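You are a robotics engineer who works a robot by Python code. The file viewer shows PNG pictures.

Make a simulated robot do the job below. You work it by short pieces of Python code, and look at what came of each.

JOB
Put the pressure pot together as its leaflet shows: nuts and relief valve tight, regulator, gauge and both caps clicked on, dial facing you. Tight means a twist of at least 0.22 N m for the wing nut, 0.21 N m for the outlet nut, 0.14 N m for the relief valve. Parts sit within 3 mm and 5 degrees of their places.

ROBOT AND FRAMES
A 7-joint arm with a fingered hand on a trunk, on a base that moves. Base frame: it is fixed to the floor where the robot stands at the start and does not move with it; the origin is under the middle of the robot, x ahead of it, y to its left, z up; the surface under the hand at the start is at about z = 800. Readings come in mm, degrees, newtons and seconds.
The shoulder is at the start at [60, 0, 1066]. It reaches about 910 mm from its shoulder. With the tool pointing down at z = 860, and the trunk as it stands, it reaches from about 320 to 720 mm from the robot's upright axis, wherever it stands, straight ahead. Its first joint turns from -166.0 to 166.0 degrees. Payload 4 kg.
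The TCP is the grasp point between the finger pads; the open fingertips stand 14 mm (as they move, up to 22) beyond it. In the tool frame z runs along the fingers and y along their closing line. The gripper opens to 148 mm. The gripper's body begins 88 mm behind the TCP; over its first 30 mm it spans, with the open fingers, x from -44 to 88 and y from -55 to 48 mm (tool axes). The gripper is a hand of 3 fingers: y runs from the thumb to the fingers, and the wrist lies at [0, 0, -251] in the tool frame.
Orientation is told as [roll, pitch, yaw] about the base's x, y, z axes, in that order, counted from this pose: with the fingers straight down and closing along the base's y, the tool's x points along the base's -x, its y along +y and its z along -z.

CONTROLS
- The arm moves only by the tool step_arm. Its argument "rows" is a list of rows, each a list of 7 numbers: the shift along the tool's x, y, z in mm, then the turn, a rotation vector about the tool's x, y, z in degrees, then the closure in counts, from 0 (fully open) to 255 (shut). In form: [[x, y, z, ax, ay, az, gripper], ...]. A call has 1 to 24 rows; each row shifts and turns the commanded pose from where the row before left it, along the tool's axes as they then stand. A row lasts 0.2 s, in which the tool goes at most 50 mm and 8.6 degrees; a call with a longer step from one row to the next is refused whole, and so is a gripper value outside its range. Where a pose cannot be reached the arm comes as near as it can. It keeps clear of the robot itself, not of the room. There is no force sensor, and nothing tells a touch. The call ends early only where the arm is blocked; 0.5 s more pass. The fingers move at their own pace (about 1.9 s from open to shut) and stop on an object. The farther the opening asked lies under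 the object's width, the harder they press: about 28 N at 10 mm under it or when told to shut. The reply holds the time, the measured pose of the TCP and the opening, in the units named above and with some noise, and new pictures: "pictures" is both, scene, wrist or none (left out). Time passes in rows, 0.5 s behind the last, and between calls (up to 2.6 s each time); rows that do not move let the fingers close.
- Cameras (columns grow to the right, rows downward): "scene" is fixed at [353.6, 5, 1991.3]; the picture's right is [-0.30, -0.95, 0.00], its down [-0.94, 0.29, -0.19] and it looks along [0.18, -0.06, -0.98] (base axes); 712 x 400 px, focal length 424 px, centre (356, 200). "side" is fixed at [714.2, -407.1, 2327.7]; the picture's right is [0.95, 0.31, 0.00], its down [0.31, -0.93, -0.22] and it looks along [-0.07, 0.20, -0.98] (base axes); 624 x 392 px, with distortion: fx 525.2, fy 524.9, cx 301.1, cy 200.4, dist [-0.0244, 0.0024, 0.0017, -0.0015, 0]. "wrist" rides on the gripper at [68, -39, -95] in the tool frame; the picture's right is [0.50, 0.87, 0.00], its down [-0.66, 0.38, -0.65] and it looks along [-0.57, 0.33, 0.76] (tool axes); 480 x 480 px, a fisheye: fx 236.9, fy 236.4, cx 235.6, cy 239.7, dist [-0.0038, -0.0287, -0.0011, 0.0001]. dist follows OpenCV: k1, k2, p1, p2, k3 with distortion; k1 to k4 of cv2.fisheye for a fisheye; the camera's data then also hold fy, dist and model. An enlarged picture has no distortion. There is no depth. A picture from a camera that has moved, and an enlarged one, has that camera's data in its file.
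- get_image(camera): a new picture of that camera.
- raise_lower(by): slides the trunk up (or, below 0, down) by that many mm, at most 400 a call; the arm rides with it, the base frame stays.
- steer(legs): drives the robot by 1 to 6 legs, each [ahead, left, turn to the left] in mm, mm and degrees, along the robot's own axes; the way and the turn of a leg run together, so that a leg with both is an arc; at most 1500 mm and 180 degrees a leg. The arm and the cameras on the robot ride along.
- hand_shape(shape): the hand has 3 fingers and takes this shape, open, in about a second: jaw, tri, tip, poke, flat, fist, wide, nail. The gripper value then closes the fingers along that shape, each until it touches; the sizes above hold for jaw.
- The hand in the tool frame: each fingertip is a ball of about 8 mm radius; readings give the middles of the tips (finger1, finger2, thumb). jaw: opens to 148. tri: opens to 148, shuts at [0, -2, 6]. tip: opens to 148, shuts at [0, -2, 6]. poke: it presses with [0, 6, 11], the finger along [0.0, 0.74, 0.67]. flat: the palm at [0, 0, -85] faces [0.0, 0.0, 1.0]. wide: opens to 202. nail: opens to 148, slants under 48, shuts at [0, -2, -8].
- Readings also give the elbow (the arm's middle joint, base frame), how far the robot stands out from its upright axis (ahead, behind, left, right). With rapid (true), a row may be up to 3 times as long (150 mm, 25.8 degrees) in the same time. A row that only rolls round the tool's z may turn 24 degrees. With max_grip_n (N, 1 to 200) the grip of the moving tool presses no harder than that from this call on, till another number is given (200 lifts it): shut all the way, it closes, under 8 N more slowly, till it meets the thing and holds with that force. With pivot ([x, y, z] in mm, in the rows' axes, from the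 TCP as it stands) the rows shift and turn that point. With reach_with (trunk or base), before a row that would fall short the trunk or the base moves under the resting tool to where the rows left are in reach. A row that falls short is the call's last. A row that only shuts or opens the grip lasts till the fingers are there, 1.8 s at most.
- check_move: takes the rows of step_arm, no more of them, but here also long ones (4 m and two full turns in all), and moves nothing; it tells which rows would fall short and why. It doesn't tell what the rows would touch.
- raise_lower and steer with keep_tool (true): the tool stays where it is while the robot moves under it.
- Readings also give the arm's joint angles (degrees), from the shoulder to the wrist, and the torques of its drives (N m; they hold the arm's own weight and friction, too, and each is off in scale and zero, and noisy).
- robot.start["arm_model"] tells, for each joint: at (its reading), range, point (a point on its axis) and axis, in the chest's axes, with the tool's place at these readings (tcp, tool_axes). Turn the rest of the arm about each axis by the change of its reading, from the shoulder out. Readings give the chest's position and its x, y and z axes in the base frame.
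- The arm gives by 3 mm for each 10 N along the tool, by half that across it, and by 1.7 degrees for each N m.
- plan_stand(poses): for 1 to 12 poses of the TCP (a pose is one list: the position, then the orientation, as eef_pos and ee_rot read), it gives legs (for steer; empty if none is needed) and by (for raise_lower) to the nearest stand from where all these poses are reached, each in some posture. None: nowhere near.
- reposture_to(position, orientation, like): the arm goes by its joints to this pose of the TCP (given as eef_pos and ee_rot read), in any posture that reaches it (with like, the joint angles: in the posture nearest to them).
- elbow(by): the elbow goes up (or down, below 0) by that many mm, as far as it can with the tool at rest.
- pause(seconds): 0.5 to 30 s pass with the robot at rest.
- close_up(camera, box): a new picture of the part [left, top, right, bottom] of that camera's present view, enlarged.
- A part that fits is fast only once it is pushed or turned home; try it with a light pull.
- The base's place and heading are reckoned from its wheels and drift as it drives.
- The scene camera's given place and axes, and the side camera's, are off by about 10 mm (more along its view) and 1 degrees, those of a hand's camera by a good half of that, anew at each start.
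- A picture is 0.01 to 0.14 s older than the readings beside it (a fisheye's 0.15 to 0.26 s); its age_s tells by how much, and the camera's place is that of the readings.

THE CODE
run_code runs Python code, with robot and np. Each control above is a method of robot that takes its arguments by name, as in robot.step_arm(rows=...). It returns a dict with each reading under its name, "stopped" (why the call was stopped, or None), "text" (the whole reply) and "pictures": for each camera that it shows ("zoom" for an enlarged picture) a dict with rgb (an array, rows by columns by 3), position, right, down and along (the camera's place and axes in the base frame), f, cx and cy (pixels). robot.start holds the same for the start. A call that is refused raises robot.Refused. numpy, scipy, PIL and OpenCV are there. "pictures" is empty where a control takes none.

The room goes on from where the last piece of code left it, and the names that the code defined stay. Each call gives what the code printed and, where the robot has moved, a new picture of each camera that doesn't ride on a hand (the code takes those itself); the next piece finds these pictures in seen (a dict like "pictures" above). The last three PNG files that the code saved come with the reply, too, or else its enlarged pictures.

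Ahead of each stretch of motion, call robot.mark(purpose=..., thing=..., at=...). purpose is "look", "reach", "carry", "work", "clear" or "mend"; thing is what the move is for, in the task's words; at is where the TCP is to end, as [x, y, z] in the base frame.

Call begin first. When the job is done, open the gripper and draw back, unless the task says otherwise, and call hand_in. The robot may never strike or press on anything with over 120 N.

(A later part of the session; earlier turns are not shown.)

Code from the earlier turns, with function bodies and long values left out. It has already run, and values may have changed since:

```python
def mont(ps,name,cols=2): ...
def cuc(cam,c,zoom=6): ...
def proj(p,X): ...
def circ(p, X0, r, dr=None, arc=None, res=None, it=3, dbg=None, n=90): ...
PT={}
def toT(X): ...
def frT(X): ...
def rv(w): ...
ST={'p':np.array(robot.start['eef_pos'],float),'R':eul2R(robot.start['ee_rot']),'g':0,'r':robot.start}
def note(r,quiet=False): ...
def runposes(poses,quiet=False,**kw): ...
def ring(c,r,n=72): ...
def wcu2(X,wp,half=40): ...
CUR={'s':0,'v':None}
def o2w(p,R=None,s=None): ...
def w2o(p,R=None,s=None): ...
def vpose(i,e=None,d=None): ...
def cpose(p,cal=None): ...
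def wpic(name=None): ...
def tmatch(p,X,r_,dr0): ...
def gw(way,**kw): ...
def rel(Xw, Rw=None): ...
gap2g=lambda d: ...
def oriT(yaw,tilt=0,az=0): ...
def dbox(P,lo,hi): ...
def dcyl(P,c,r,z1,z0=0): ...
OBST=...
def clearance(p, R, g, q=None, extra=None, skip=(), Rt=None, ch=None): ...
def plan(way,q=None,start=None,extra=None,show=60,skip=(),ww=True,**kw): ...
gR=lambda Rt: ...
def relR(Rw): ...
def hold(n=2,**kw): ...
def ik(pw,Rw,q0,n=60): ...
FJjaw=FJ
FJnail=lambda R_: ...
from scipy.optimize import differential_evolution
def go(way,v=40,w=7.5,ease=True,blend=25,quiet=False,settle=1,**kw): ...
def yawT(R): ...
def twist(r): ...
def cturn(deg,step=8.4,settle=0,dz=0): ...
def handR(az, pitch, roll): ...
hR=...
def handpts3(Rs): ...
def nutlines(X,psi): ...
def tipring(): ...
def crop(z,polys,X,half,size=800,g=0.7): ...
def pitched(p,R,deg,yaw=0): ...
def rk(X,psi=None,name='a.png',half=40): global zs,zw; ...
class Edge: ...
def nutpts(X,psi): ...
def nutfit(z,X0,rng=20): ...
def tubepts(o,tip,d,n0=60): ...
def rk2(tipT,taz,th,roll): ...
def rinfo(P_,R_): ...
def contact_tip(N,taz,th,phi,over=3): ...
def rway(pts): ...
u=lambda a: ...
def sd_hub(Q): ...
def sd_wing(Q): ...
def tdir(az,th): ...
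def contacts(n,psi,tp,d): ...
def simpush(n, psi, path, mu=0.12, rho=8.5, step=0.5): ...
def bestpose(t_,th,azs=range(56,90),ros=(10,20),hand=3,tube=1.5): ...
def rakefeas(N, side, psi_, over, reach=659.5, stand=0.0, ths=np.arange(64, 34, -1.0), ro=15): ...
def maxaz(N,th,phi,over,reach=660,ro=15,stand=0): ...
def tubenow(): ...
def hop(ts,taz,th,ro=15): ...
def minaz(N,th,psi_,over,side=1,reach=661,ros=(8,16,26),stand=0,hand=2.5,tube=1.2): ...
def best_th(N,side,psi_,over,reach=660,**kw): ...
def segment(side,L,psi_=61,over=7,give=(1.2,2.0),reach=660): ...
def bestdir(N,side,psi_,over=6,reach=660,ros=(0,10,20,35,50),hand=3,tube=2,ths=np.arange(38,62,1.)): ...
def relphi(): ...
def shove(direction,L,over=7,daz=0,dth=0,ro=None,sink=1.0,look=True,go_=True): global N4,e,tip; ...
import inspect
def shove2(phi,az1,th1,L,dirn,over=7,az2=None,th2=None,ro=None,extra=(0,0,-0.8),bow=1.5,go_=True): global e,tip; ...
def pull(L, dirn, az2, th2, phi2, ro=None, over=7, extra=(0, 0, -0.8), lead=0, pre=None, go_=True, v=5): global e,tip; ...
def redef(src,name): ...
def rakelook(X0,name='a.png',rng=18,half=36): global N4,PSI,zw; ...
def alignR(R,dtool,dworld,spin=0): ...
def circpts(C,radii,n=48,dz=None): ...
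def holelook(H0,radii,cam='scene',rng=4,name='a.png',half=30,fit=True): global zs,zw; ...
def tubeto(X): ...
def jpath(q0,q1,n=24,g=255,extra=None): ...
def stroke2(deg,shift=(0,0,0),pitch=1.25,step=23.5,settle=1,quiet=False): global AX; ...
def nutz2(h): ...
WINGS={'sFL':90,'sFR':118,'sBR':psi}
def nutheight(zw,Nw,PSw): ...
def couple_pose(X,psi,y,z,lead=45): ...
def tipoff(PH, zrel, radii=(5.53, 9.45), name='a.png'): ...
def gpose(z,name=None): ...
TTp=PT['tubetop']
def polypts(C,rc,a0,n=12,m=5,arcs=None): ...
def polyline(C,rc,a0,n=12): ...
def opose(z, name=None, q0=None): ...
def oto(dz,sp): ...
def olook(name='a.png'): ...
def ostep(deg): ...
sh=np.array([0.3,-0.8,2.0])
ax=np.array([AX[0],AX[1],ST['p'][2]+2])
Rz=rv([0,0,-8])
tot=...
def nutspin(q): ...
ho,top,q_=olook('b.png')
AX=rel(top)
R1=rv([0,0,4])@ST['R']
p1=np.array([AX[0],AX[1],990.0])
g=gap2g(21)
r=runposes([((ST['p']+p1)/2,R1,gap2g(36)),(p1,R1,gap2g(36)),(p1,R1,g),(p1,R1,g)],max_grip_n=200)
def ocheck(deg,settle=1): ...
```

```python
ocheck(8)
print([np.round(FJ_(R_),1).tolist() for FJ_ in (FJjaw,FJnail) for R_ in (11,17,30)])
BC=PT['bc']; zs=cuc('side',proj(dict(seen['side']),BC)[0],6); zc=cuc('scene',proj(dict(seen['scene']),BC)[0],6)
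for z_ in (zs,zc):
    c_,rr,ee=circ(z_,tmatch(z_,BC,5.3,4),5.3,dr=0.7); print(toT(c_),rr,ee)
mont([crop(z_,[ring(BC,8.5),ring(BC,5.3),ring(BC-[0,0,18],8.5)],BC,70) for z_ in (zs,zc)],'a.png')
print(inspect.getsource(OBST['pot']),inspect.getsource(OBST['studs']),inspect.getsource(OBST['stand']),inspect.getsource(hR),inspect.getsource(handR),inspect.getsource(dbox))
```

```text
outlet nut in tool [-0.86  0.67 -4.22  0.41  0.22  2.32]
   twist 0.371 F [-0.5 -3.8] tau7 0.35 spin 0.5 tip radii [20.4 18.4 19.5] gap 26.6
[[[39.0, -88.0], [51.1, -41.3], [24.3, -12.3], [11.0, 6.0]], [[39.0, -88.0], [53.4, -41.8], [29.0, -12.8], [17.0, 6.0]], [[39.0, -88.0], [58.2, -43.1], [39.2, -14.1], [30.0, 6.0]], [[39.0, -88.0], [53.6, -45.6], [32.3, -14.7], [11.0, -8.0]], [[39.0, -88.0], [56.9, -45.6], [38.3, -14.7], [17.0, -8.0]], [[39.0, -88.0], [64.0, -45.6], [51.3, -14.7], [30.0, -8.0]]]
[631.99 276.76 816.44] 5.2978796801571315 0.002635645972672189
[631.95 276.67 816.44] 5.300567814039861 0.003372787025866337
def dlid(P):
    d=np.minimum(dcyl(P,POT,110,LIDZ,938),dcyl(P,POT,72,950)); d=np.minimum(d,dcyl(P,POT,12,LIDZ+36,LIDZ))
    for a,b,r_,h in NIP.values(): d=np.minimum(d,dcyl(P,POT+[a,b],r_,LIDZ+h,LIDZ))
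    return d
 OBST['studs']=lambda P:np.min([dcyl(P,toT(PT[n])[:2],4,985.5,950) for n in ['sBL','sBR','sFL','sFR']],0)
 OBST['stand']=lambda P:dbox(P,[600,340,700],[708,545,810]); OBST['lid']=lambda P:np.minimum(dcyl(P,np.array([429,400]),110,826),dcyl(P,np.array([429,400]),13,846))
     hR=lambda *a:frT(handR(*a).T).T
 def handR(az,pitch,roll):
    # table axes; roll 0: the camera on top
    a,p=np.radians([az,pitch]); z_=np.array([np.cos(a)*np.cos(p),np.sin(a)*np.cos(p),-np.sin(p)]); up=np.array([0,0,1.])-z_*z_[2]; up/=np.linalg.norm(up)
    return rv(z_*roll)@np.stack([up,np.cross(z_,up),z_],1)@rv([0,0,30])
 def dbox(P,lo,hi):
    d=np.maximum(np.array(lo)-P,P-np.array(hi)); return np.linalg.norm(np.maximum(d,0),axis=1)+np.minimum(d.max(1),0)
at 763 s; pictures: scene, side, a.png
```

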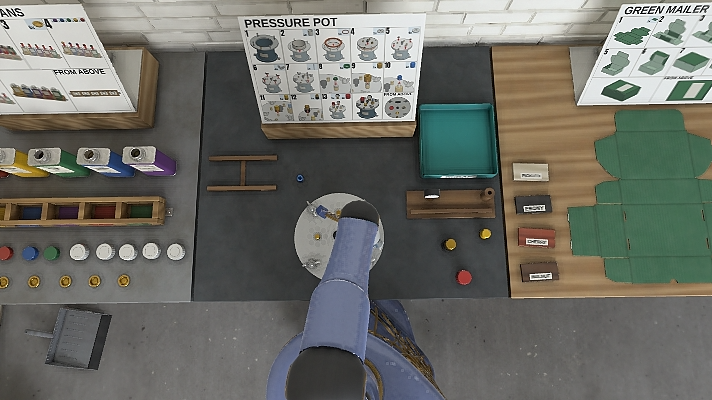

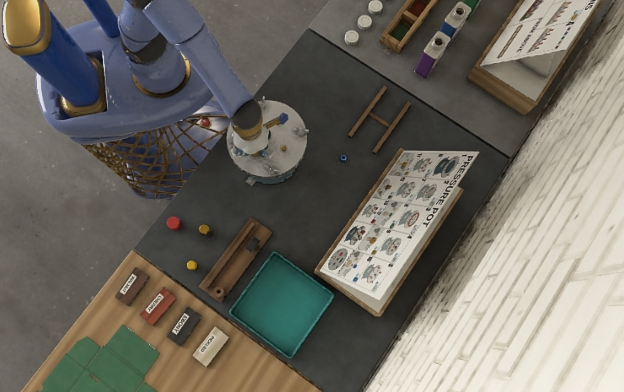

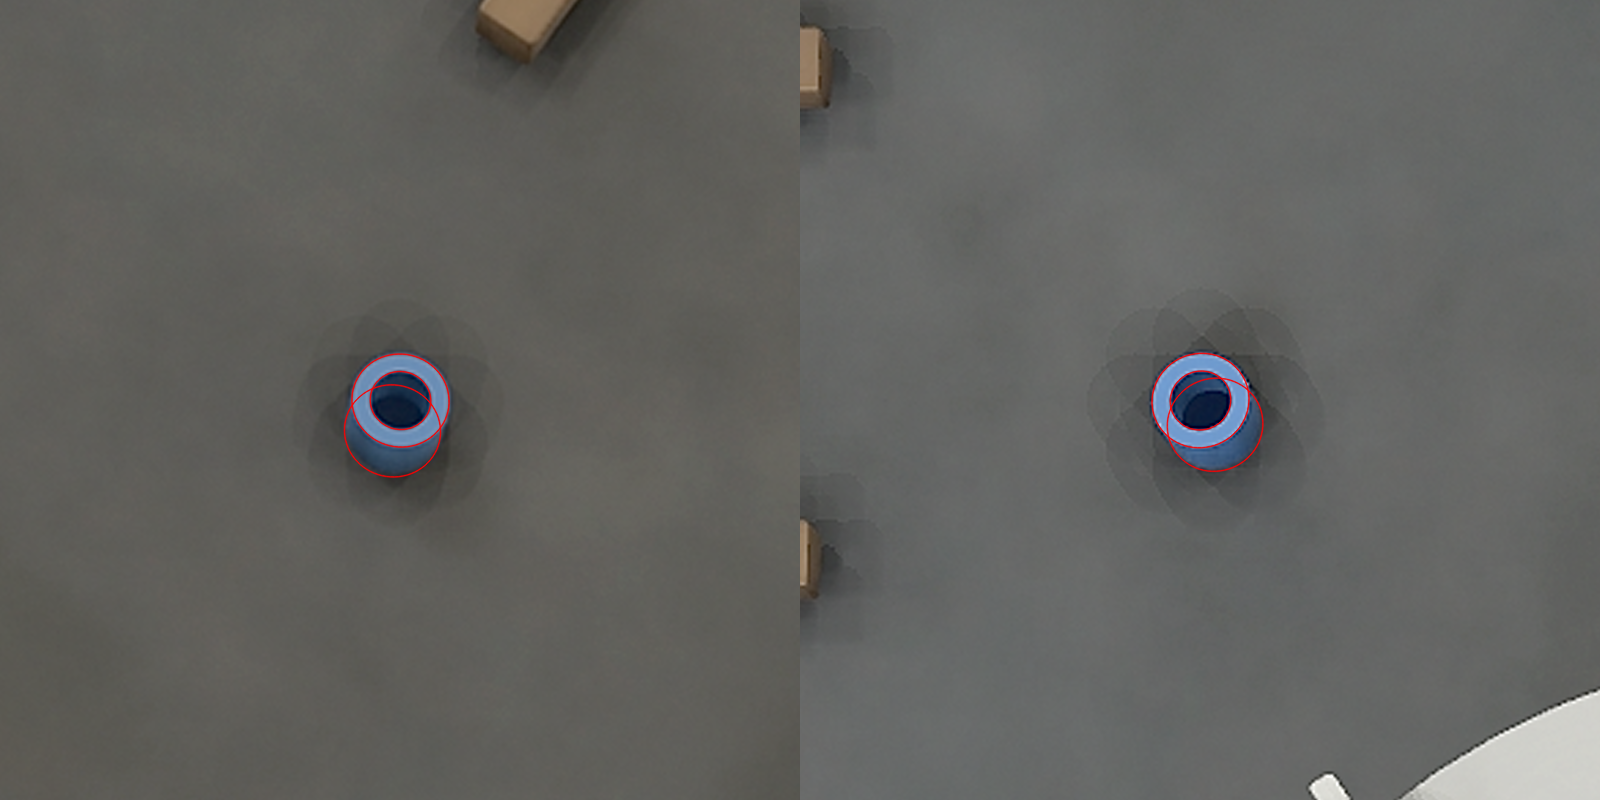

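```python
def dwing(P,n):
    c=toT(PT[n]); e=u(WINGS[n])[:2]; Q=np.stack([(P[:,:2]-c[:2])@e,(P[:,:2]-c[:2])@[-e[1],e[0]],P[:,2]],1)
    return np.minimum(dbox(Q,[-22.5,-2.2,964],[22.5,2.2,986.6]),dcyl(P,c[:2],9,976.5,950))
WINGS['sFL']=89
OBST['wings']=lambda P:np.min([dwing(P,n) for n in WINGS],0); OBST['on']=lambda P:dcyl(P,np.array([446,105.3]),15.5,994.8,960)
def sideR(az,pitch=0):
    a,p=np.radians([az,pitch]); z_=np.array([np.cos(a)*np.cos(p),np.sin(a)*np.cos(p),-np.sin(p)]); y_=np.array([0,0,-1.])-z_*(-z_[2]); y_/=np.linalg.norm(y_); return frT(np.stack([np.cross(y_,z_),y_,z_],1).T).T
FJ=FJnail; CO=np.array([0,13.5,-8.5])
for az in (20,35,50,65,80,95):
    R_=sideR(az)
    for dep in (5,14):
        P_=TTp-[0,0,dep]-R_@CO; best=None
        for like in ([80,40,0,110,-60,-80,0],[80,40,0,110,90,80,0],[110,60,50,110,-90,-80,0],[110,60,50,110,60,80,90],[110,60,50,110,60,80,-90],[90,40,20,120,-40,-80,-90],[90,40,20,120,-40,-80,90],[90,40,20,120,130,80,-90]):
            q_,e_=ik(P_,R_,like)
            if e_<1 and dep==5: print('      ',az,q_.round())
        cl=clearance(P_,R_,gR(17),None,None,skip=('tube',)); print(az,dep,{k:v for k,v in cl.items() if v[0]<25})
FJ=FJjaw
```

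```text
20 5 {'pot': (11.3, 'f2link'), 'studs': (3.1, 'palm'), 'wings': (3.6, 'palm'), 'on': (12.0, 'f1link')}
20 14 {'pot': (8.2, 'f2link'), 'studs': (-1.0, 'palm'), 'wings': (-0.8, 'palm'), 'on': (4.4, 'f1link')}
       35 [ 92.  49.  -2. 146.  96.  93. -15.]
       35 [126.  55.  29. 146.  89.  65. -16.]
       35 [125.  55.  28. 146.  89.  66. -16.]
       35 [102.  49.   7. 146. -86. -86. 165.]
       35 [102.  49.   7. 146.  94.  85. -15.]
35 5 {'pot': (19.0, 'f2link'), 'studs': (11.6, 'f2link'), 'wings': (4.4, 'palm'), 'on': (12.0, 'f1link')}
35 14 {'pot': (12.1, 'palm'), 'studs': (4.6, 'f2link'), 'wings': (-2.8, 'f2link'), 'on': (4.4, 'f1link')}
       50 [ 134.   61.   41.  135. -116.  -55. -172.]
       50 [ 91.  48.  -3. 135.  82.  92.  -4.]
       50 [ 157.   90.   64.  135. -164.  -29. -129.]
       50 [142.  68.  49. 135.  56.  46.  14.]
       50 [116.  51.  22. 135.  74.  72.   1.]
       50 [ 134.   60.   40.  135. -116.  -56. -172.]
       50 [  80.   49.  -14.  135.  -95. -100.  172.]
       50 [ 94.  48.  -0. 135.  81.  90.  -3.]
50 5 {'pot': (23.3, 'palm'), 'studs': (5.6, 'f2link'), 'wings': (4.1, 'f2link'), 'on': (12.0, 'f1link')}
50 14 {'pot': (15.9, 'palm'), 'studs': (-2.8, 'f2link'), 'wings': (-4.8, 'f2link'), 'on': (4.4, 'f1link')}
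       65 [ 103.   51.   13.  124. -116.  -84. -170.]
       65 [ 87.  50.  -4. 124.  70.  95.   5.]
       65 [ 146.   84.   63.  124. -164.  -48. -126.]
       65 [134.  67.  48. 124.  41.  58.  30.]
       65 [108.  52.  18. 124.  62.  80.  12.]
       65 [ 100.   50.   10.  124. -114.  -86. -171.]
       65 [ 86.  50.  -6. 124.  71.  97.   5.]
65 5 {'studs': (4.5, 'f2link'), 'wings': (3.7, 'f2link'), 'on': (12.0, 'f1link')}
65 14 {'pot': (19.0, 'palm'), 'studs': (-4.3, 'f2link'), 'wings': (-5.0, 'f2link'), 'on': (4.4, 'f1link')}
       80 [ 104.   55.   21.  112. -130.  -86. -158.]
       80 [ 83.  53.  -4. 112.  61. 101.  11.]
       80 [ 134.   79.   60.  112. -164.  -65. -126.]
       80 [126.  68.  47. 112.  31.  71.  40.]
       80 [ 99.  54.  14. 112.  53.  89.  19.]
       80 [  97.   53.   11.  112. -126.  -91. -163.]
       80 [ 78.  53. -11. 112.  63. 105.   9.]
80 5 {'studs': (9.2, 'f2link'), 'wings': (3.3, 'f2link'), 'on': (12.1, 'f1link')}
80 14 {'pot': (19.5, 'f1link'), 'studs': (4.2, 'f2link'), 'wings': (-5.6, 'f2link'), 'on': (4.4, 'f1link')}
       95 [ 101.   60.   25.  101. -142.  -93. -150.]
       95 [ 78.  56.  -5. 101.  52. 108.  15.]
       95 [ 122.   76.   55.  101. -164.  -81. -127.]
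       95 [117.  70.  47. 101.  23.  83.  46.]
       95 [ 91.  57.  12. 101.  45.  99.  23.]
       95 [  92.   57.   13.  101. -135.  -99. -156.]
       95 [ 71.  57. -14. 101.  56. 113.  11.]
95 5 {'studs': (14.2, 'f1link'), 'wings': (6.8, 'f2link'), 'on': (12.0, 'f2link')}
95 14 {'pot': (19.5, 'f1link'), 'studs': (10.4, 'f1link'), 'wings': (-0.8, 'f1link'), 'on': (4.4, 'f2link')}
at 763 s; pictures: none, as the robot has not moved
```

```python
BC=frT([632.0,276.7,816.4]); robot.mark(purpose="clear",thing="outlet nut",at=[float(x) for x in ST['p']+[0,0,50]])
g36=gap2g(36); r=runposes([(ST['p'].copy(),ST['R'].copy(),g36)],quiet=True,max_grip_n=200)
P,R=o2w(ST['p'],ST['R']); y0=yawT(ST['R'])%360; print(y0); YB=265; RB_=oriT(YB); ef=frT(u(YB+90))
way=[(P+[0,0,20],R,g36,12),(P+[0,0,54],R,g36,20),(frT([560,215,1040]),oriT(y0+0.65*(YB-y0)),gap2g(80),40),(BC+11.5*ef+[0,0,105],RB_,gap2g(120),35)]
ps,Q=plan(way,v=35,w=8,blend=18)
robot.mark(purpose="mend",thing="blue cap (stands upside down; tip it onto its side)",at=[float(x) for x in w2o(BC+11.5*ef-[0,0,11])])
r=gw(way,v=35,w=8,blend=18,settle=0,quiet=True)
r=robot.hand_shape(shape='nail'); ST['g']=0; note(r); FJ=FJnail
g44=gap2g(44); way=[(BC+11.5*ef+[0,0,60],RB_,gap2g(65),8),(BC+11.5*ef+[0,0,16],RB_,g44,10)]
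ps,Q=plan(way+[(BC+11.5*ef+[0,0,-17],RB_,g44,10)],v=10,blend=5)
r=gw(way,v=10,blend=5,settle=2); print(r['fingertips'])
w=wpic(); z=wcu2(BC,w,40); o,_=cpose(z); c1,r1,e1=circ(z,tmatch(z,BC,5.3,5),5.3,dr=0.5); c2,r2,e2=circ(z,c1,8.5,dr=0.5); print(toT(c1-BC),r1,e1,r2,e2)
mont([crop(z,[ring(c1,r1),ring(c2,r2),ring(c2-[0,0,18],r2)],BC-[0,0,6],24)],'a.png')
```

```text
212.28315260496032
rows 14 q end [26. 51. -8. 77.  8. 53. 14.] qmin [ 26.   9. -18.  77.   4.  40.  14.] qmax [ 37.  51.  -8. 127.   8.  55.  49.] {'pot': (10.2, 'f1tip', 0), 'studs': (23.8, 'thtip', 9), 'tube': (11.7, 'f2tip', 4), 'wings': (14.6, 'thtip', 9), 'on': (1.7, 'f1tip', 0)}
t 769.7 pos [687.6, 83.0, 923.3] rot [-0.2, 0.0, -111.6] err [-0.15 -1.03  1.9 ] [ 0.07  0.19 -0.08] gap 146.9 q [32.2, 50.3, 1.5, 76.9, -1.4, 53.0, 19.7] tau [0.2, -15.8, 0.08, -6.48, 0.01, 0.02, -0.02] chest [74.3, 80.2, 1153.7]  
rows 15 q end [26. 64. -8. 74. 11. 42. 12.] qmin [26. 51. -8. 74. -1. 42. 12.] qmax [31. 64.  1. 77. 11. 52. 19.] {'table': (1.1, 'f1tip', 14), 'pot': (57.6, 'thlink', 0), 'stand': (13.9, 'f1link', 14), 'wings': (57.5, 'thlink', 0)}
t 772.8 pos [688.3, 83.0, 834.3] rot [-0.2, 0.0, -111.6] err [ 0.55 -1.03  1.9 ] [ 0.07  0.19 -0.08] gap 40.8 q [31.9, 60.1, 1.1, 75.3, -1.2, 44.7, 19.5] tau [0.29, -16.72, 0.06, -5.73, 0.04, 0.06, -0.02] chest [74.3, 80.2, 1153.7]  
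[[23.0, 14.2, -8.7], [-23.0, 14.6, -8.7], [-0.1, -29.8, -7.4]]
[ 0.29 -1.62  0.  ] 5.387955872697922 0.0024047562617248545 8.521322433593344 0.017055472128896694
at 773 s; pictures: scene, side, a.png
```

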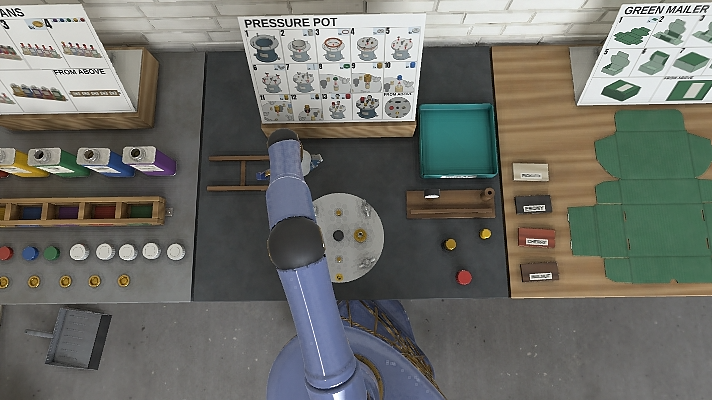

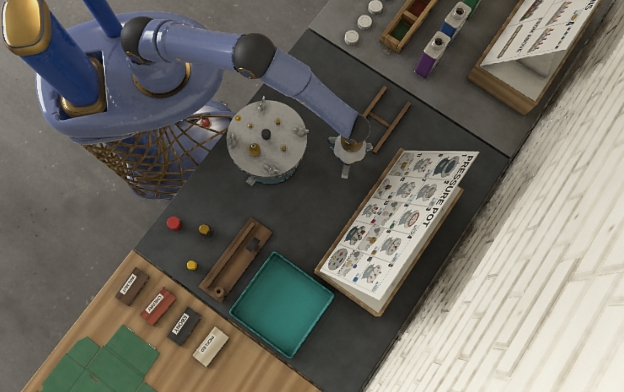

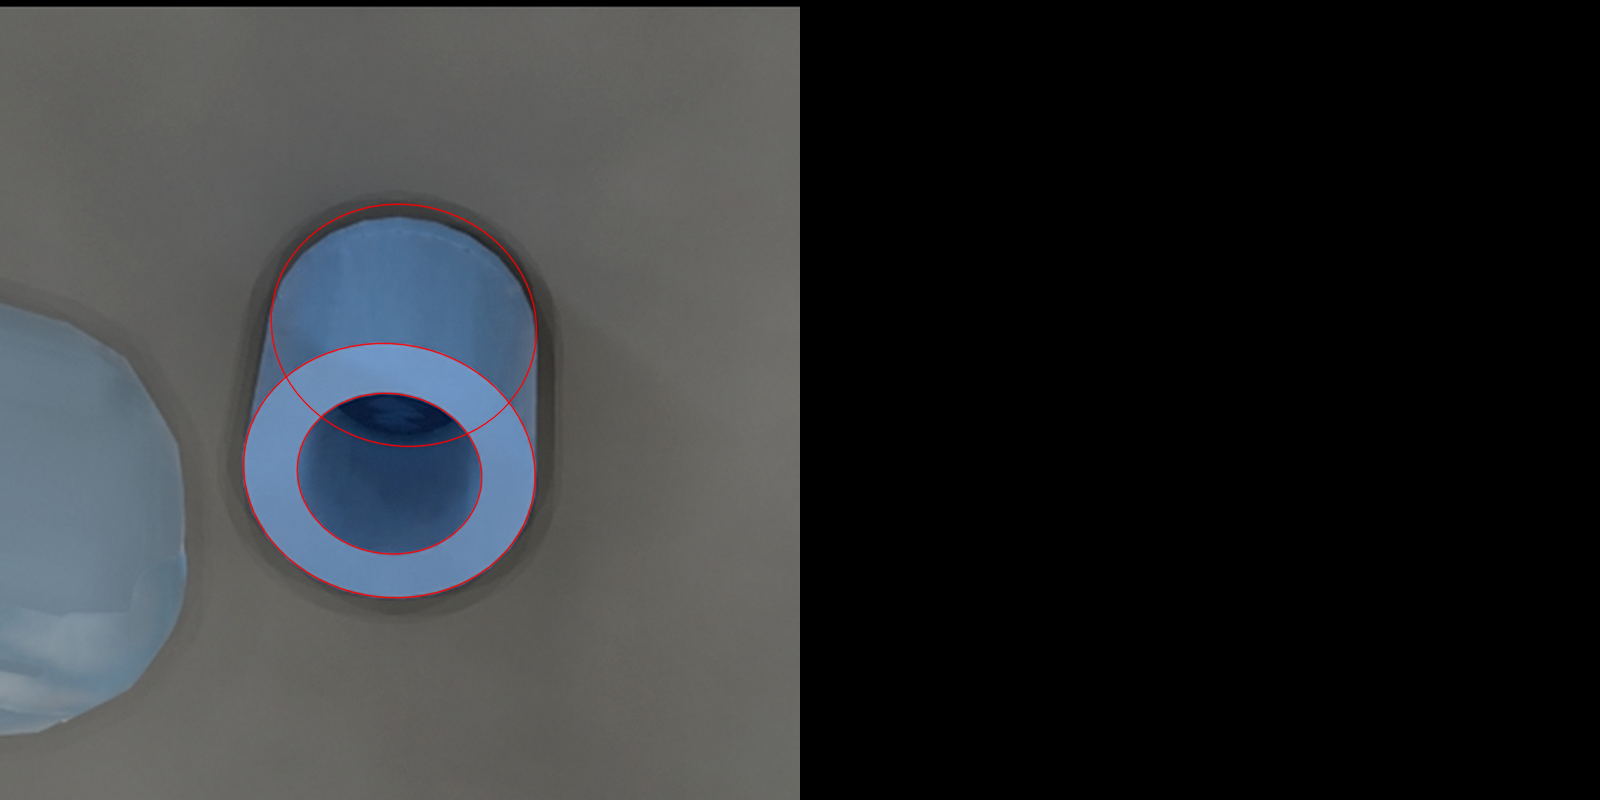

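```python
Cv=o+(c2-o)*8.5/r2; Rr=relR(RB_); B0=Cv+10.0*ef+[0,0,-10.2]
pw=lambda a,h,sp:(rel(B0+a*ef+[0,0,h]),Rr,g44,sp)
r=go([pw(-0.5,14,7),pw(0,0,6),pw(3.2,0.2,2.5),pw(9.5,5.5,3),pw(17.5,10.3,3),pw(28,12,3.5)],v=4,blend=1.5,settle=3)
w=wpic(); z=wcu2(Cv+14*ef-[0,0,9],w,62); mont([crop(z,[ring(Cv-[0,0,18],8.5)],Cv+14*ef-[0,0,9],40)],'a.png')
```

```text
t 776.7 pos [711.5, 73.4, 816.8] rot [0.3, 0.2, -111.6] err [-0.16 -0.48  0.2 ] [ 0.15 -0.17 -0.16] gap 42.0 q [32.5, 65.5, 0.8, 66.8, -1.1, 47.4, 18.6] tau [0.18, -17.41, -0.06, -5.91, 0.04, -0.04, -0.03] chest [74.3, 80.2, 1153.7]
at 777 s; pictures: scene, side, a.png
```

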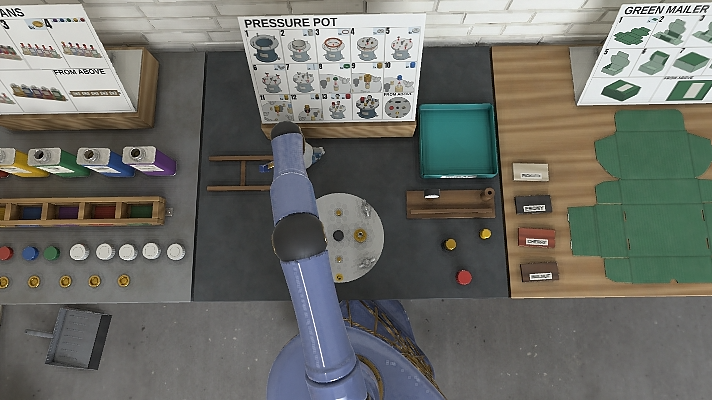

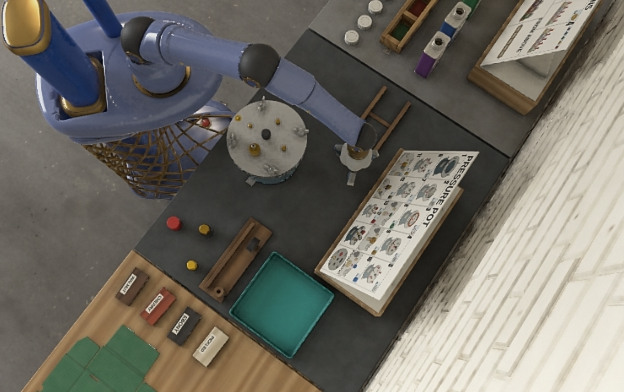

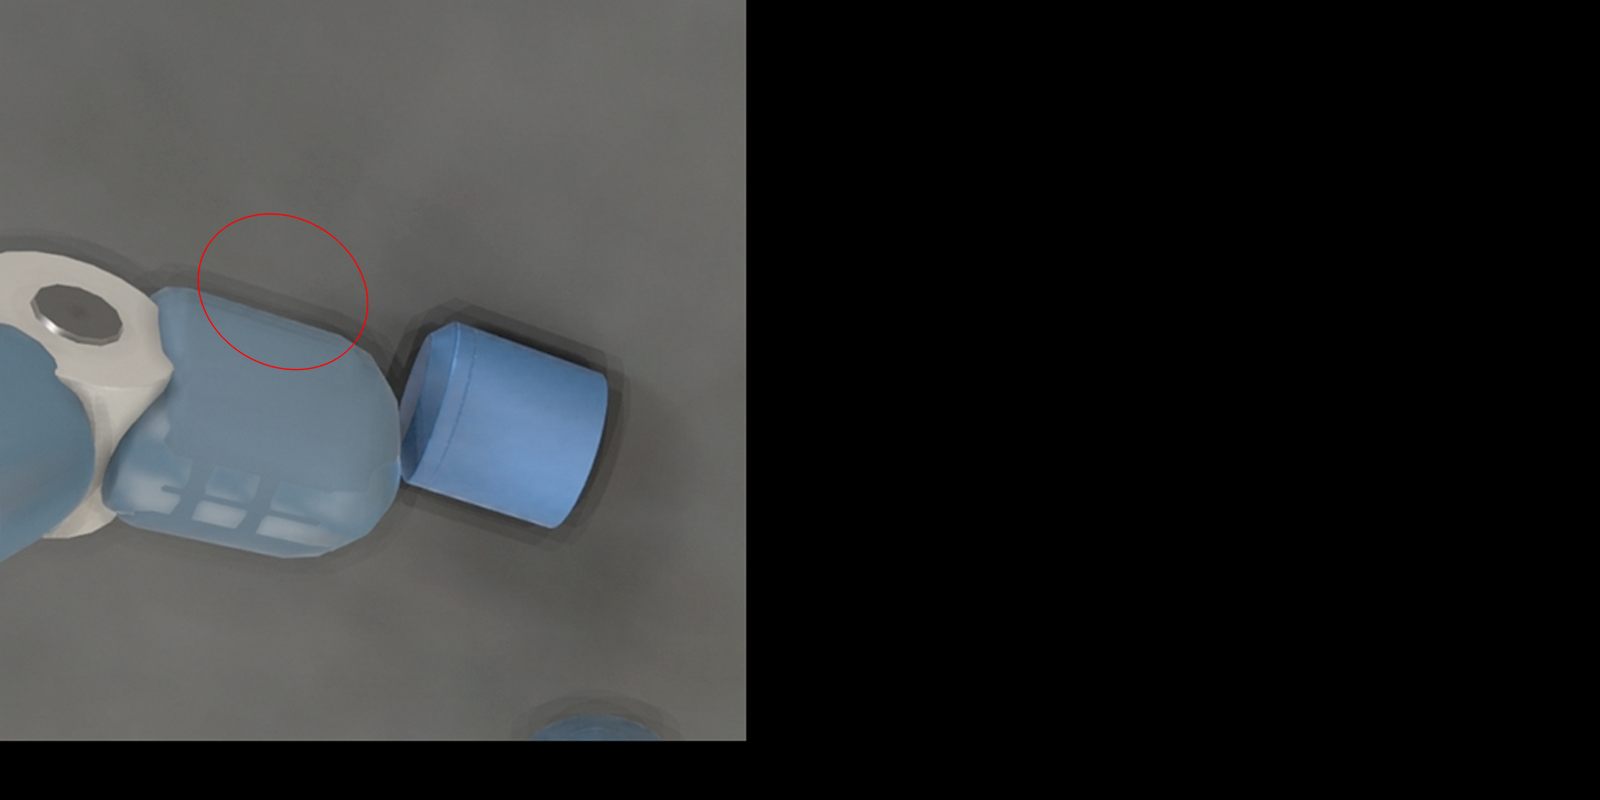

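```python
def cappts(o,C,d):
    # C: middle of the closed end, d: axis toward the open end; visible outline as seen from o
    n=np.cross(d,C-o); n/=np.linalg.norm(n); m=np.cross(n,d); v_=o-C; m*=np.sign(m@v_); X=[];T=[]
    rho=np.linalg.norm(v_-d*(v_@d)); a=np.arccos(8.5/rho)
    for sg in (1,-1):
        for s_ in np.linspace(2.5,17.5,14): X.append(C+d*s_+8.5*(np.cos(a)*m+sg*np.sin(a)*n)); T.append(d)
    def arc(s_,r_,lim,k):
        for t in np.linspace(-lim,lim,k): X.append(C+d*s_+r_*(np.cos(t)*m+np.sin(t)*n)); T.append(-np.sin(t)*m+np.cos(t)*n)
    arc(18,8.45,a*0.95,24); arc(2,8.5,a*0.9,14); arc(0,6.5,np.radians(170) if v_@d<0 else a*0.8,24)
    return np.array(X),np.array(T)
def capline(o,C,d):
    e1=np.cross(d,[0.2,0.3,0.9]); e1/=np.linalg.norm(e1); e2=np.cross(d,e1); t=np.linspace(0,2*np.pi,50)[:,None]
    return [C+d*s_+r_*(np.cos(t)*e1+np.sin(t)*e2) for s_,r_ in ((0,6.5),(2,8.5),(18,8.5))]
def capfit(z,C0,d0,rng=(8,8,1.0),ang=(30,1),name='a.png',half=26):
    E=Edge(z,1.0); e1=np.cross([0,0,1.],d0) if abs(d0[2])<0.8 else np.cross([0,1.,0],d0); e1/=np.linalg.norm(e1); e2=np.cross(d0,e1)
    def geo(q): d=d0+np.tan(np.radians(q[3]))*e1+np.tan(np.radians(q[4]))*e2; return C0+q[:3],d/np.linalg.norm(d)
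    b=[(-x,x) for x in list(rng)+list(ang)]
    s_=min((differential_evolution(lambda q:-E.sc(*cappts(E.o,*geo(q))),b,seed=s,popsize=25,maxiter=90,tol=3e-4,polish=False) for s in (1,2)),key=lambda s:s.fun); C,d=geo(s_.x)
    if name: mont([crop(z,capline(E.o,C,d),C+9*d,half)],name)
    P,R=vpose(z['view']); print('cap closed end',toT(C).round(1),'axis',toT(d).round(3),'az %.1f'%(np.degrees(np.arctan2(*toT(d)[1::-1]))),'| in tool',(R.T@(C-P)).round(1),(R.T@d).round(3),'score %.0f'%-s_.fun); return C,d
z=wcu2(Cv+25*ef-[0,0,9],w,34)
Cc,dc=capfit(z,Cv+16*ef-[0,0,9.6],ef)
```

```text
cap closed end [647.2 274.  806.1] axis [ 1.    0.04 -0.02] az 2.2 | in tool [ -0.3 -22.2  10.6] [0.13 0.99 0.02] score 331
at 777 s; pictures: a.png
```

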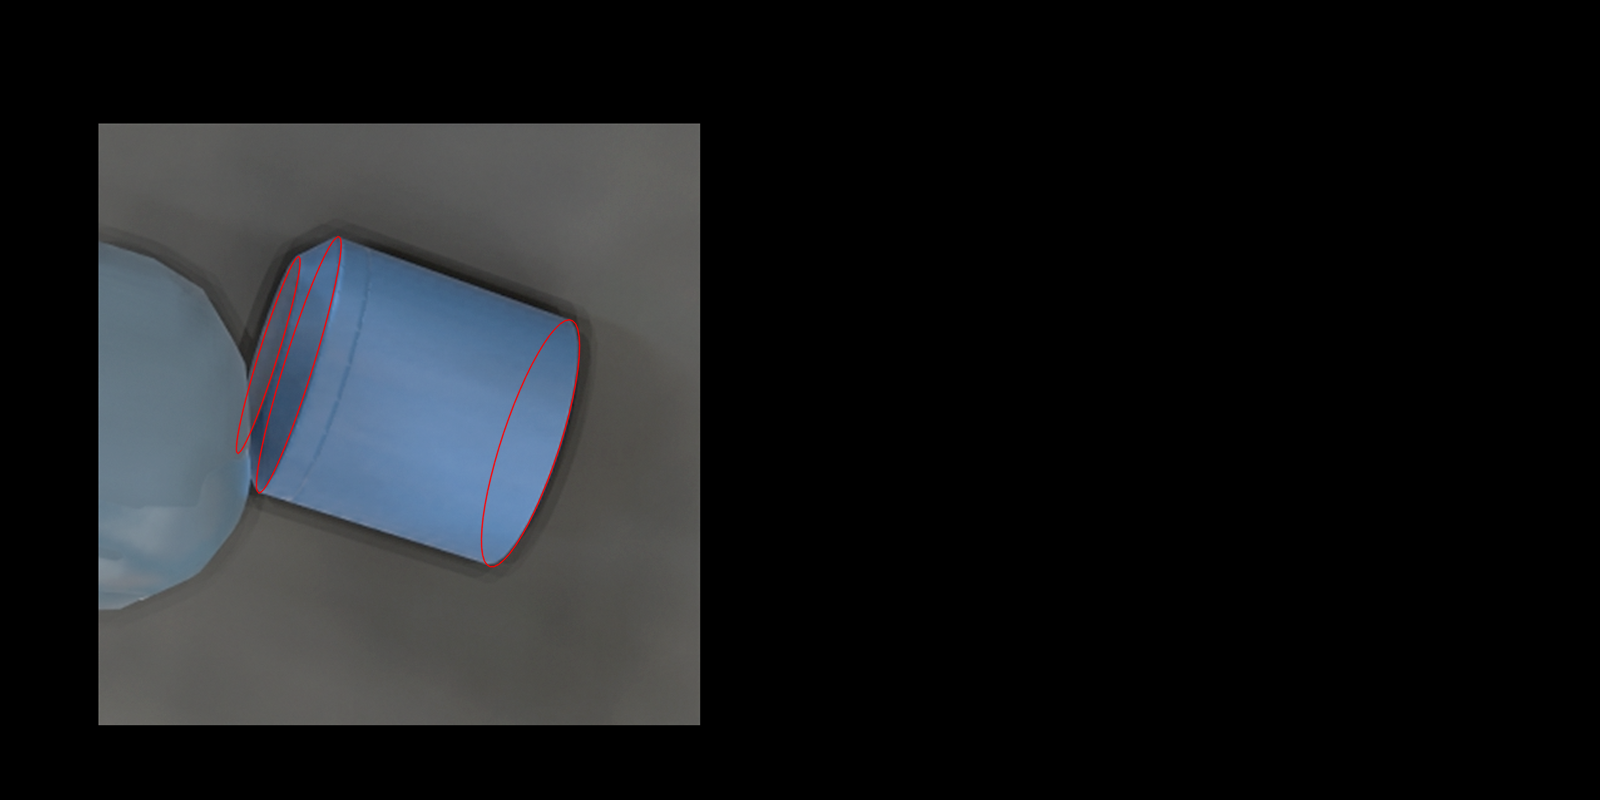

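```python
azc=np.degrees(np.arctan2(*toT(dc)[1::-1])); dh=frT(u(azc)); RB2=oriT(azc-90); Pg=Cc+4.5*dh+[0,0,-8.5+0.2]; Rr=relR(RB2); g30=gap2g(30)
robot.mark(purpose="reach",thing="blue cap",at=[float(x) for x in rel(Pg)])
r=go([(rel(Pg+[0,0,18]+2*dh),Rr,gap2g(38),6),(rel(Pg+[0,0,6]),Rr,g30,5),(rel(Pg+[0,0,0.6]),Rr,g30,2.5)],v=5,blend=2,settle=2); print(r['fingertips'])
w=wpic(); z=wcu2(Cc+9*dc,w,45); Cc2,dc2=capfit(z,Cc,dh,rng=(3,3,2),ang=(8,1))
```

```text
t 779.2 pos [695.3, 80.6, 799.2] rot [0.0, 0.0, -104.3] err [-0.07 -0.09  1.  ] [ 0.15 -0.17 -0.1 ] gap 29.7 q [32.9, 65.5, 2.2, 71.1, -2.9, 43.6, 12.9] tau [0.34, -16.8, 0.13, -5.33, 0.06, -0.06, -0.02] chest [74.2, 80.2, 1153.7]  
[[20.0, 10.5, -7.4], [-20.5, 10.1, -8.9], [-0.6, -23.1, -8.7]]
cap closed end [647.  274.7 806.9] axis [ 1.    0.03 -0.02] az 1.6 | in tool [ 0.3 -4.6 -7.7] [-0.01  1.    0.02] score 361
at 779 s; pictures: scene, side, a.png
```

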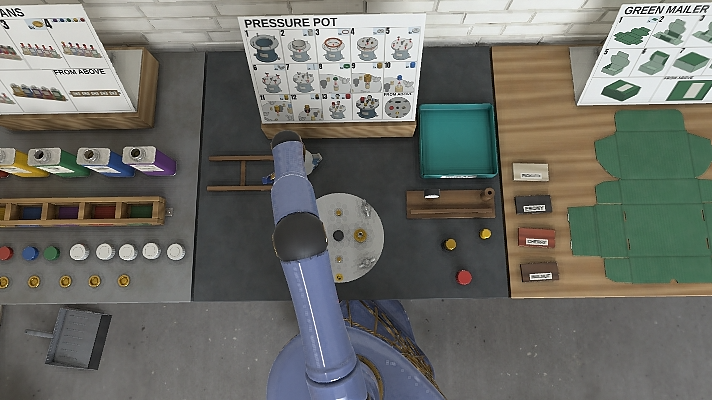

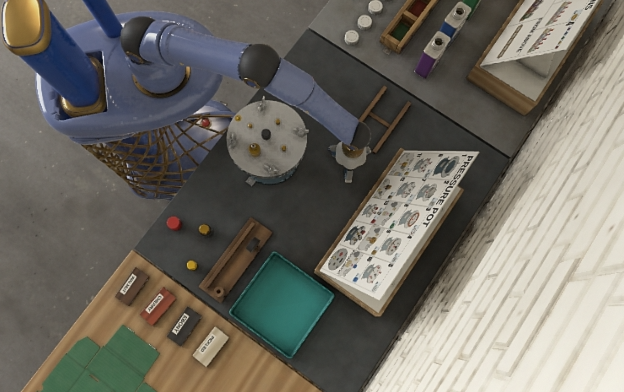

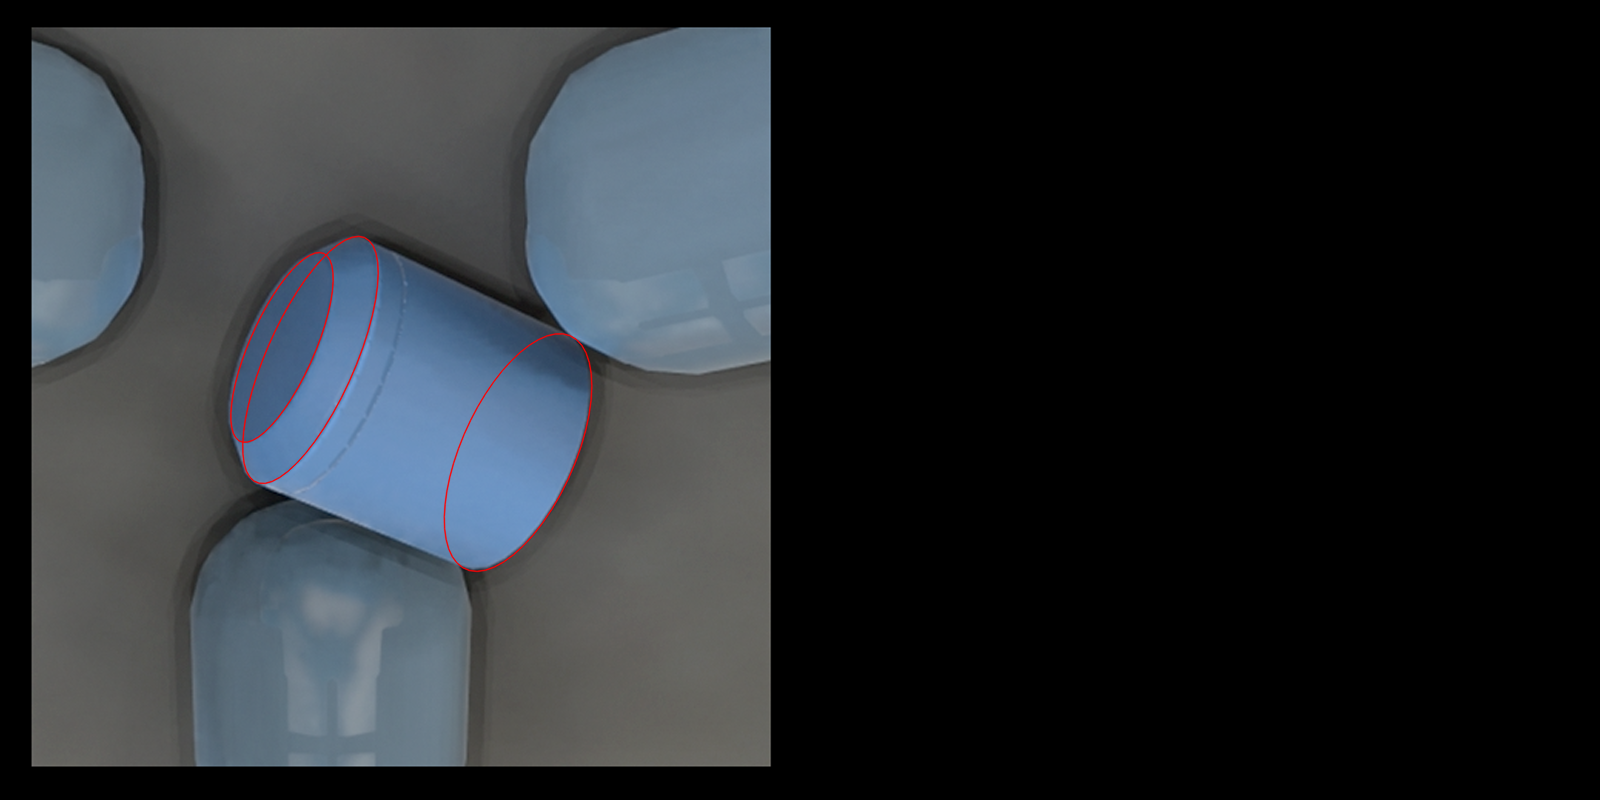

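```python
import inspect
print(ST.keys())
print({k:(np.round(toT(v),1) if hasattr(v,'__len__') and len(v)==3 else v) for k,v in PT.items()})
```

```text
dict_keys(['p', 'R', 'g', 'r'])
{'h1': array([497.6, 465.7, 806.3]), 'h2': array([494. , 332.9, 806.4]), 'h3': array([364.7, 469.4, 806.4]), 'h4': array([361.1, 336.5, 806.3]), 'hk': array([527.3, 398.5, 806.3]), 'w1': array([530.9, -53.5, 815.3]), 'w2': array([533.1, -99.3, 815.3]), 'w3': array([ 565.5, -154.2,  807.3]), 'w4': array([ 530.8, -197.6,  815.3]), 'gr': array([ 530.6, -245.5,  817.4]), 'on': array([333.4, -51.1, 826.4]), 'n1': array([719.3, 133.9, 810.1]), 'n2': array([666.4, 293.3, 810.5]), 'n3': array([458.9, -52.3, 810.2]), 'tube': array([ 573.8, -253.6, 1003. ]), 'bore': array([447.1, 156.5, 951.8]), 'scr0': array([131. ,   3.7, 899.2]), 'scr1': array([119.3,  60.1, 899.2]), 'scr2': array([ 99.7, -44.4, 899.2]), 'scr3': array([ 70.8,  91.2, 899.2]), 'gask': array([653.5, 446.3, 815.3]), 'port': array([430.8, 453.2, 824.2]), 'flange': array([447.1, 156.5, 948.8]), 'knob': array([429.1, 400.8, 845.3]), 'f1': array([ 339.9,  204.2, 1252.6]), 'f2': array([ 440.6,  305.3, 1252.4]), 'th': array([ 476.8,  167.7, 1253. ]), 'liner': array([828.2, 486.8, 941.6]), 'lt6': array([ 444.7,  156.4, 1146.1]), 'lb6': array([ 444. ,  156. , 1007.1]), 'sBL': array([513.6, 223. , 985.5]), 'sBR': array([513.5,  90. , 985.5]), 'sFL': array([380.7, 223.1, 985.5]), 'sFR': array([380.6,  90.1, 985.5]), 'key': array([349.1, 156.6, 968.4]), 'P': array([446.1, 104.7, 979.8]), 'R': array([446.5, 208.8, 978.8]), 'G': array([504.5, 156.7, 978.8]), 'V': array([391.5, 156.8, 974.3]), 'K': array([446.5, 156.8, 998.3]), 'Y': array([348.5, 157.8, 961.3]), 'bc': array([632. , 276.7, 816.4]), 'reg': array([ 433.5, -136.5,  849.8]), 'n4': array([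 898.5, -254.3,  810.2]), 'tubetop': array([ 446. ,  105.5, 1018.8])}
at 779 s; pictures: none, as the robot has not moved
```

```python
print(OBST.keys() if isinstance(OBST,dict) else OBST)
p,R=ST['p'].copy(),ST['R'].copy()
r=runposes([(p,R,255)]*2,max_grip_n=6)
print(r['text'][:900])
```

```text
dict_keys(['table', 'wall', 'box', 'tent', 'pot', 'cans', 'lbox', 'tray', 'gauge', 'stand', 'studs', 'holder', 'mailer', 'reg', 'sock', 'tube', 'wings', 'on'])
t 780.3 pos [695.2, 80.7, 799.3] rot [0.0, 0.0, -104.3] err [-0.17  0.01  1.1 ] [ 0.15 -0.17 -0.1 ] gap 15.0 q [32.9, 65.5, 2.3, 71.1, -2.9, 43.6, 12.9] tau [0.29, -16.14, 0.18, -5.27, 0.01, -0.14, -0.01] chest [74.2, 80.2, 1153.7]  
clock: 780.3
eef_pos: [695.2, 80.7, 799.3]
ee_rot: [0.0, 0.0, -104.3]
finger_gap: 15.0
shape: nail
fingertips: [[14.7, 8.7, -8.0], [-14.4, 8.3, -8.6], [-0.1, -11.9, -8.1]]
joint angles: [32.9, 65.5, 2.3, 71.1, -2.9, 43.6, 12.9]
joint torques: [0.29, -16.14, 0.18, -5.27, 0.01, -0.14, -0.01]
elbow: [445.3, 88.0, 1258.9]
joints allow a turn about the tool's z of: [190.0, -210.0]
trunk travel left (down, up): [-588.0, 2.0]
robot x, y, heading: [76.8, 78.3, 28.4]
stands out: [616.0, 310.0, 324.0, 369.0]
chest position: [74.2, 80.2, 1153.7]
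chest axes: [[0.8789, 0.4769, 0.0], [-0.4769, 0.8789, 0.0], [0.0, 0.0, 1.0]]
at 780 s; pictures: scene, side
```

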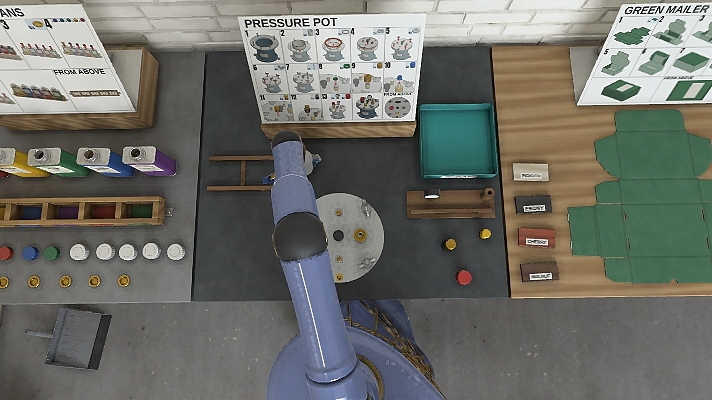

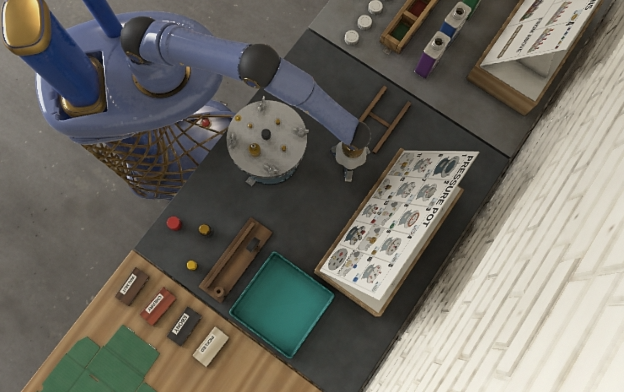

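```python
p,R=ST['p'].copy(),ST['R'].copy()
pw,Rw=o2w(p,R)
robot.mark(purpose='carry',thing='blue cap',at=[float(x) for x in frT(np.array([446,105.5,1030.]))])
r=runposes([(p+[0,0,k],R,255) for k in (6,14,22,32,44,56,64,64,64)],max_grip_n=6)
print(r['fingertips'])
w=wpic('w.png')
P,Rv=vpose(CUR['v'])
z=wcu2(P+Rv@np.array([0,4,-8.]),w,50)
C,d=capfit(z,P+Rv@np.array([0.3,-4.6,-7.7]),Rv@np.array([0,1.,0]),rng=(3,3,3),ang=(15,15))
```

```text
t 782.2 pos [694.9, 80.2, 864.0] rot [0.0, 0.1, -104.3] err [-0.47 -0.49  1.8 ] [ 0.25 -0.19 -0.1 ] gap 13.2 q [32.9, 57.7, 2.3, 74.0, -2.4, 48.5, 12.7] tau [0.27, -16.21, 0.25, -6.57, 0.04, 0.13, -0.01] chest [74.4, 80.2, 1153.7]  
[[13.8, 6.3, -9.1], [-13.7, 6.9, -8.9], [-0.1, -10.6, -8.9]]
cap closed end [647.2 272.5 871.3] axis [ 1.    0.04 -0.01] az 2.3 | in tool [-1.4 -4.3 -7.3] [0.   1.   0.01] score 285
at 782 s; pictures: scene, side, w.png, a.png
```

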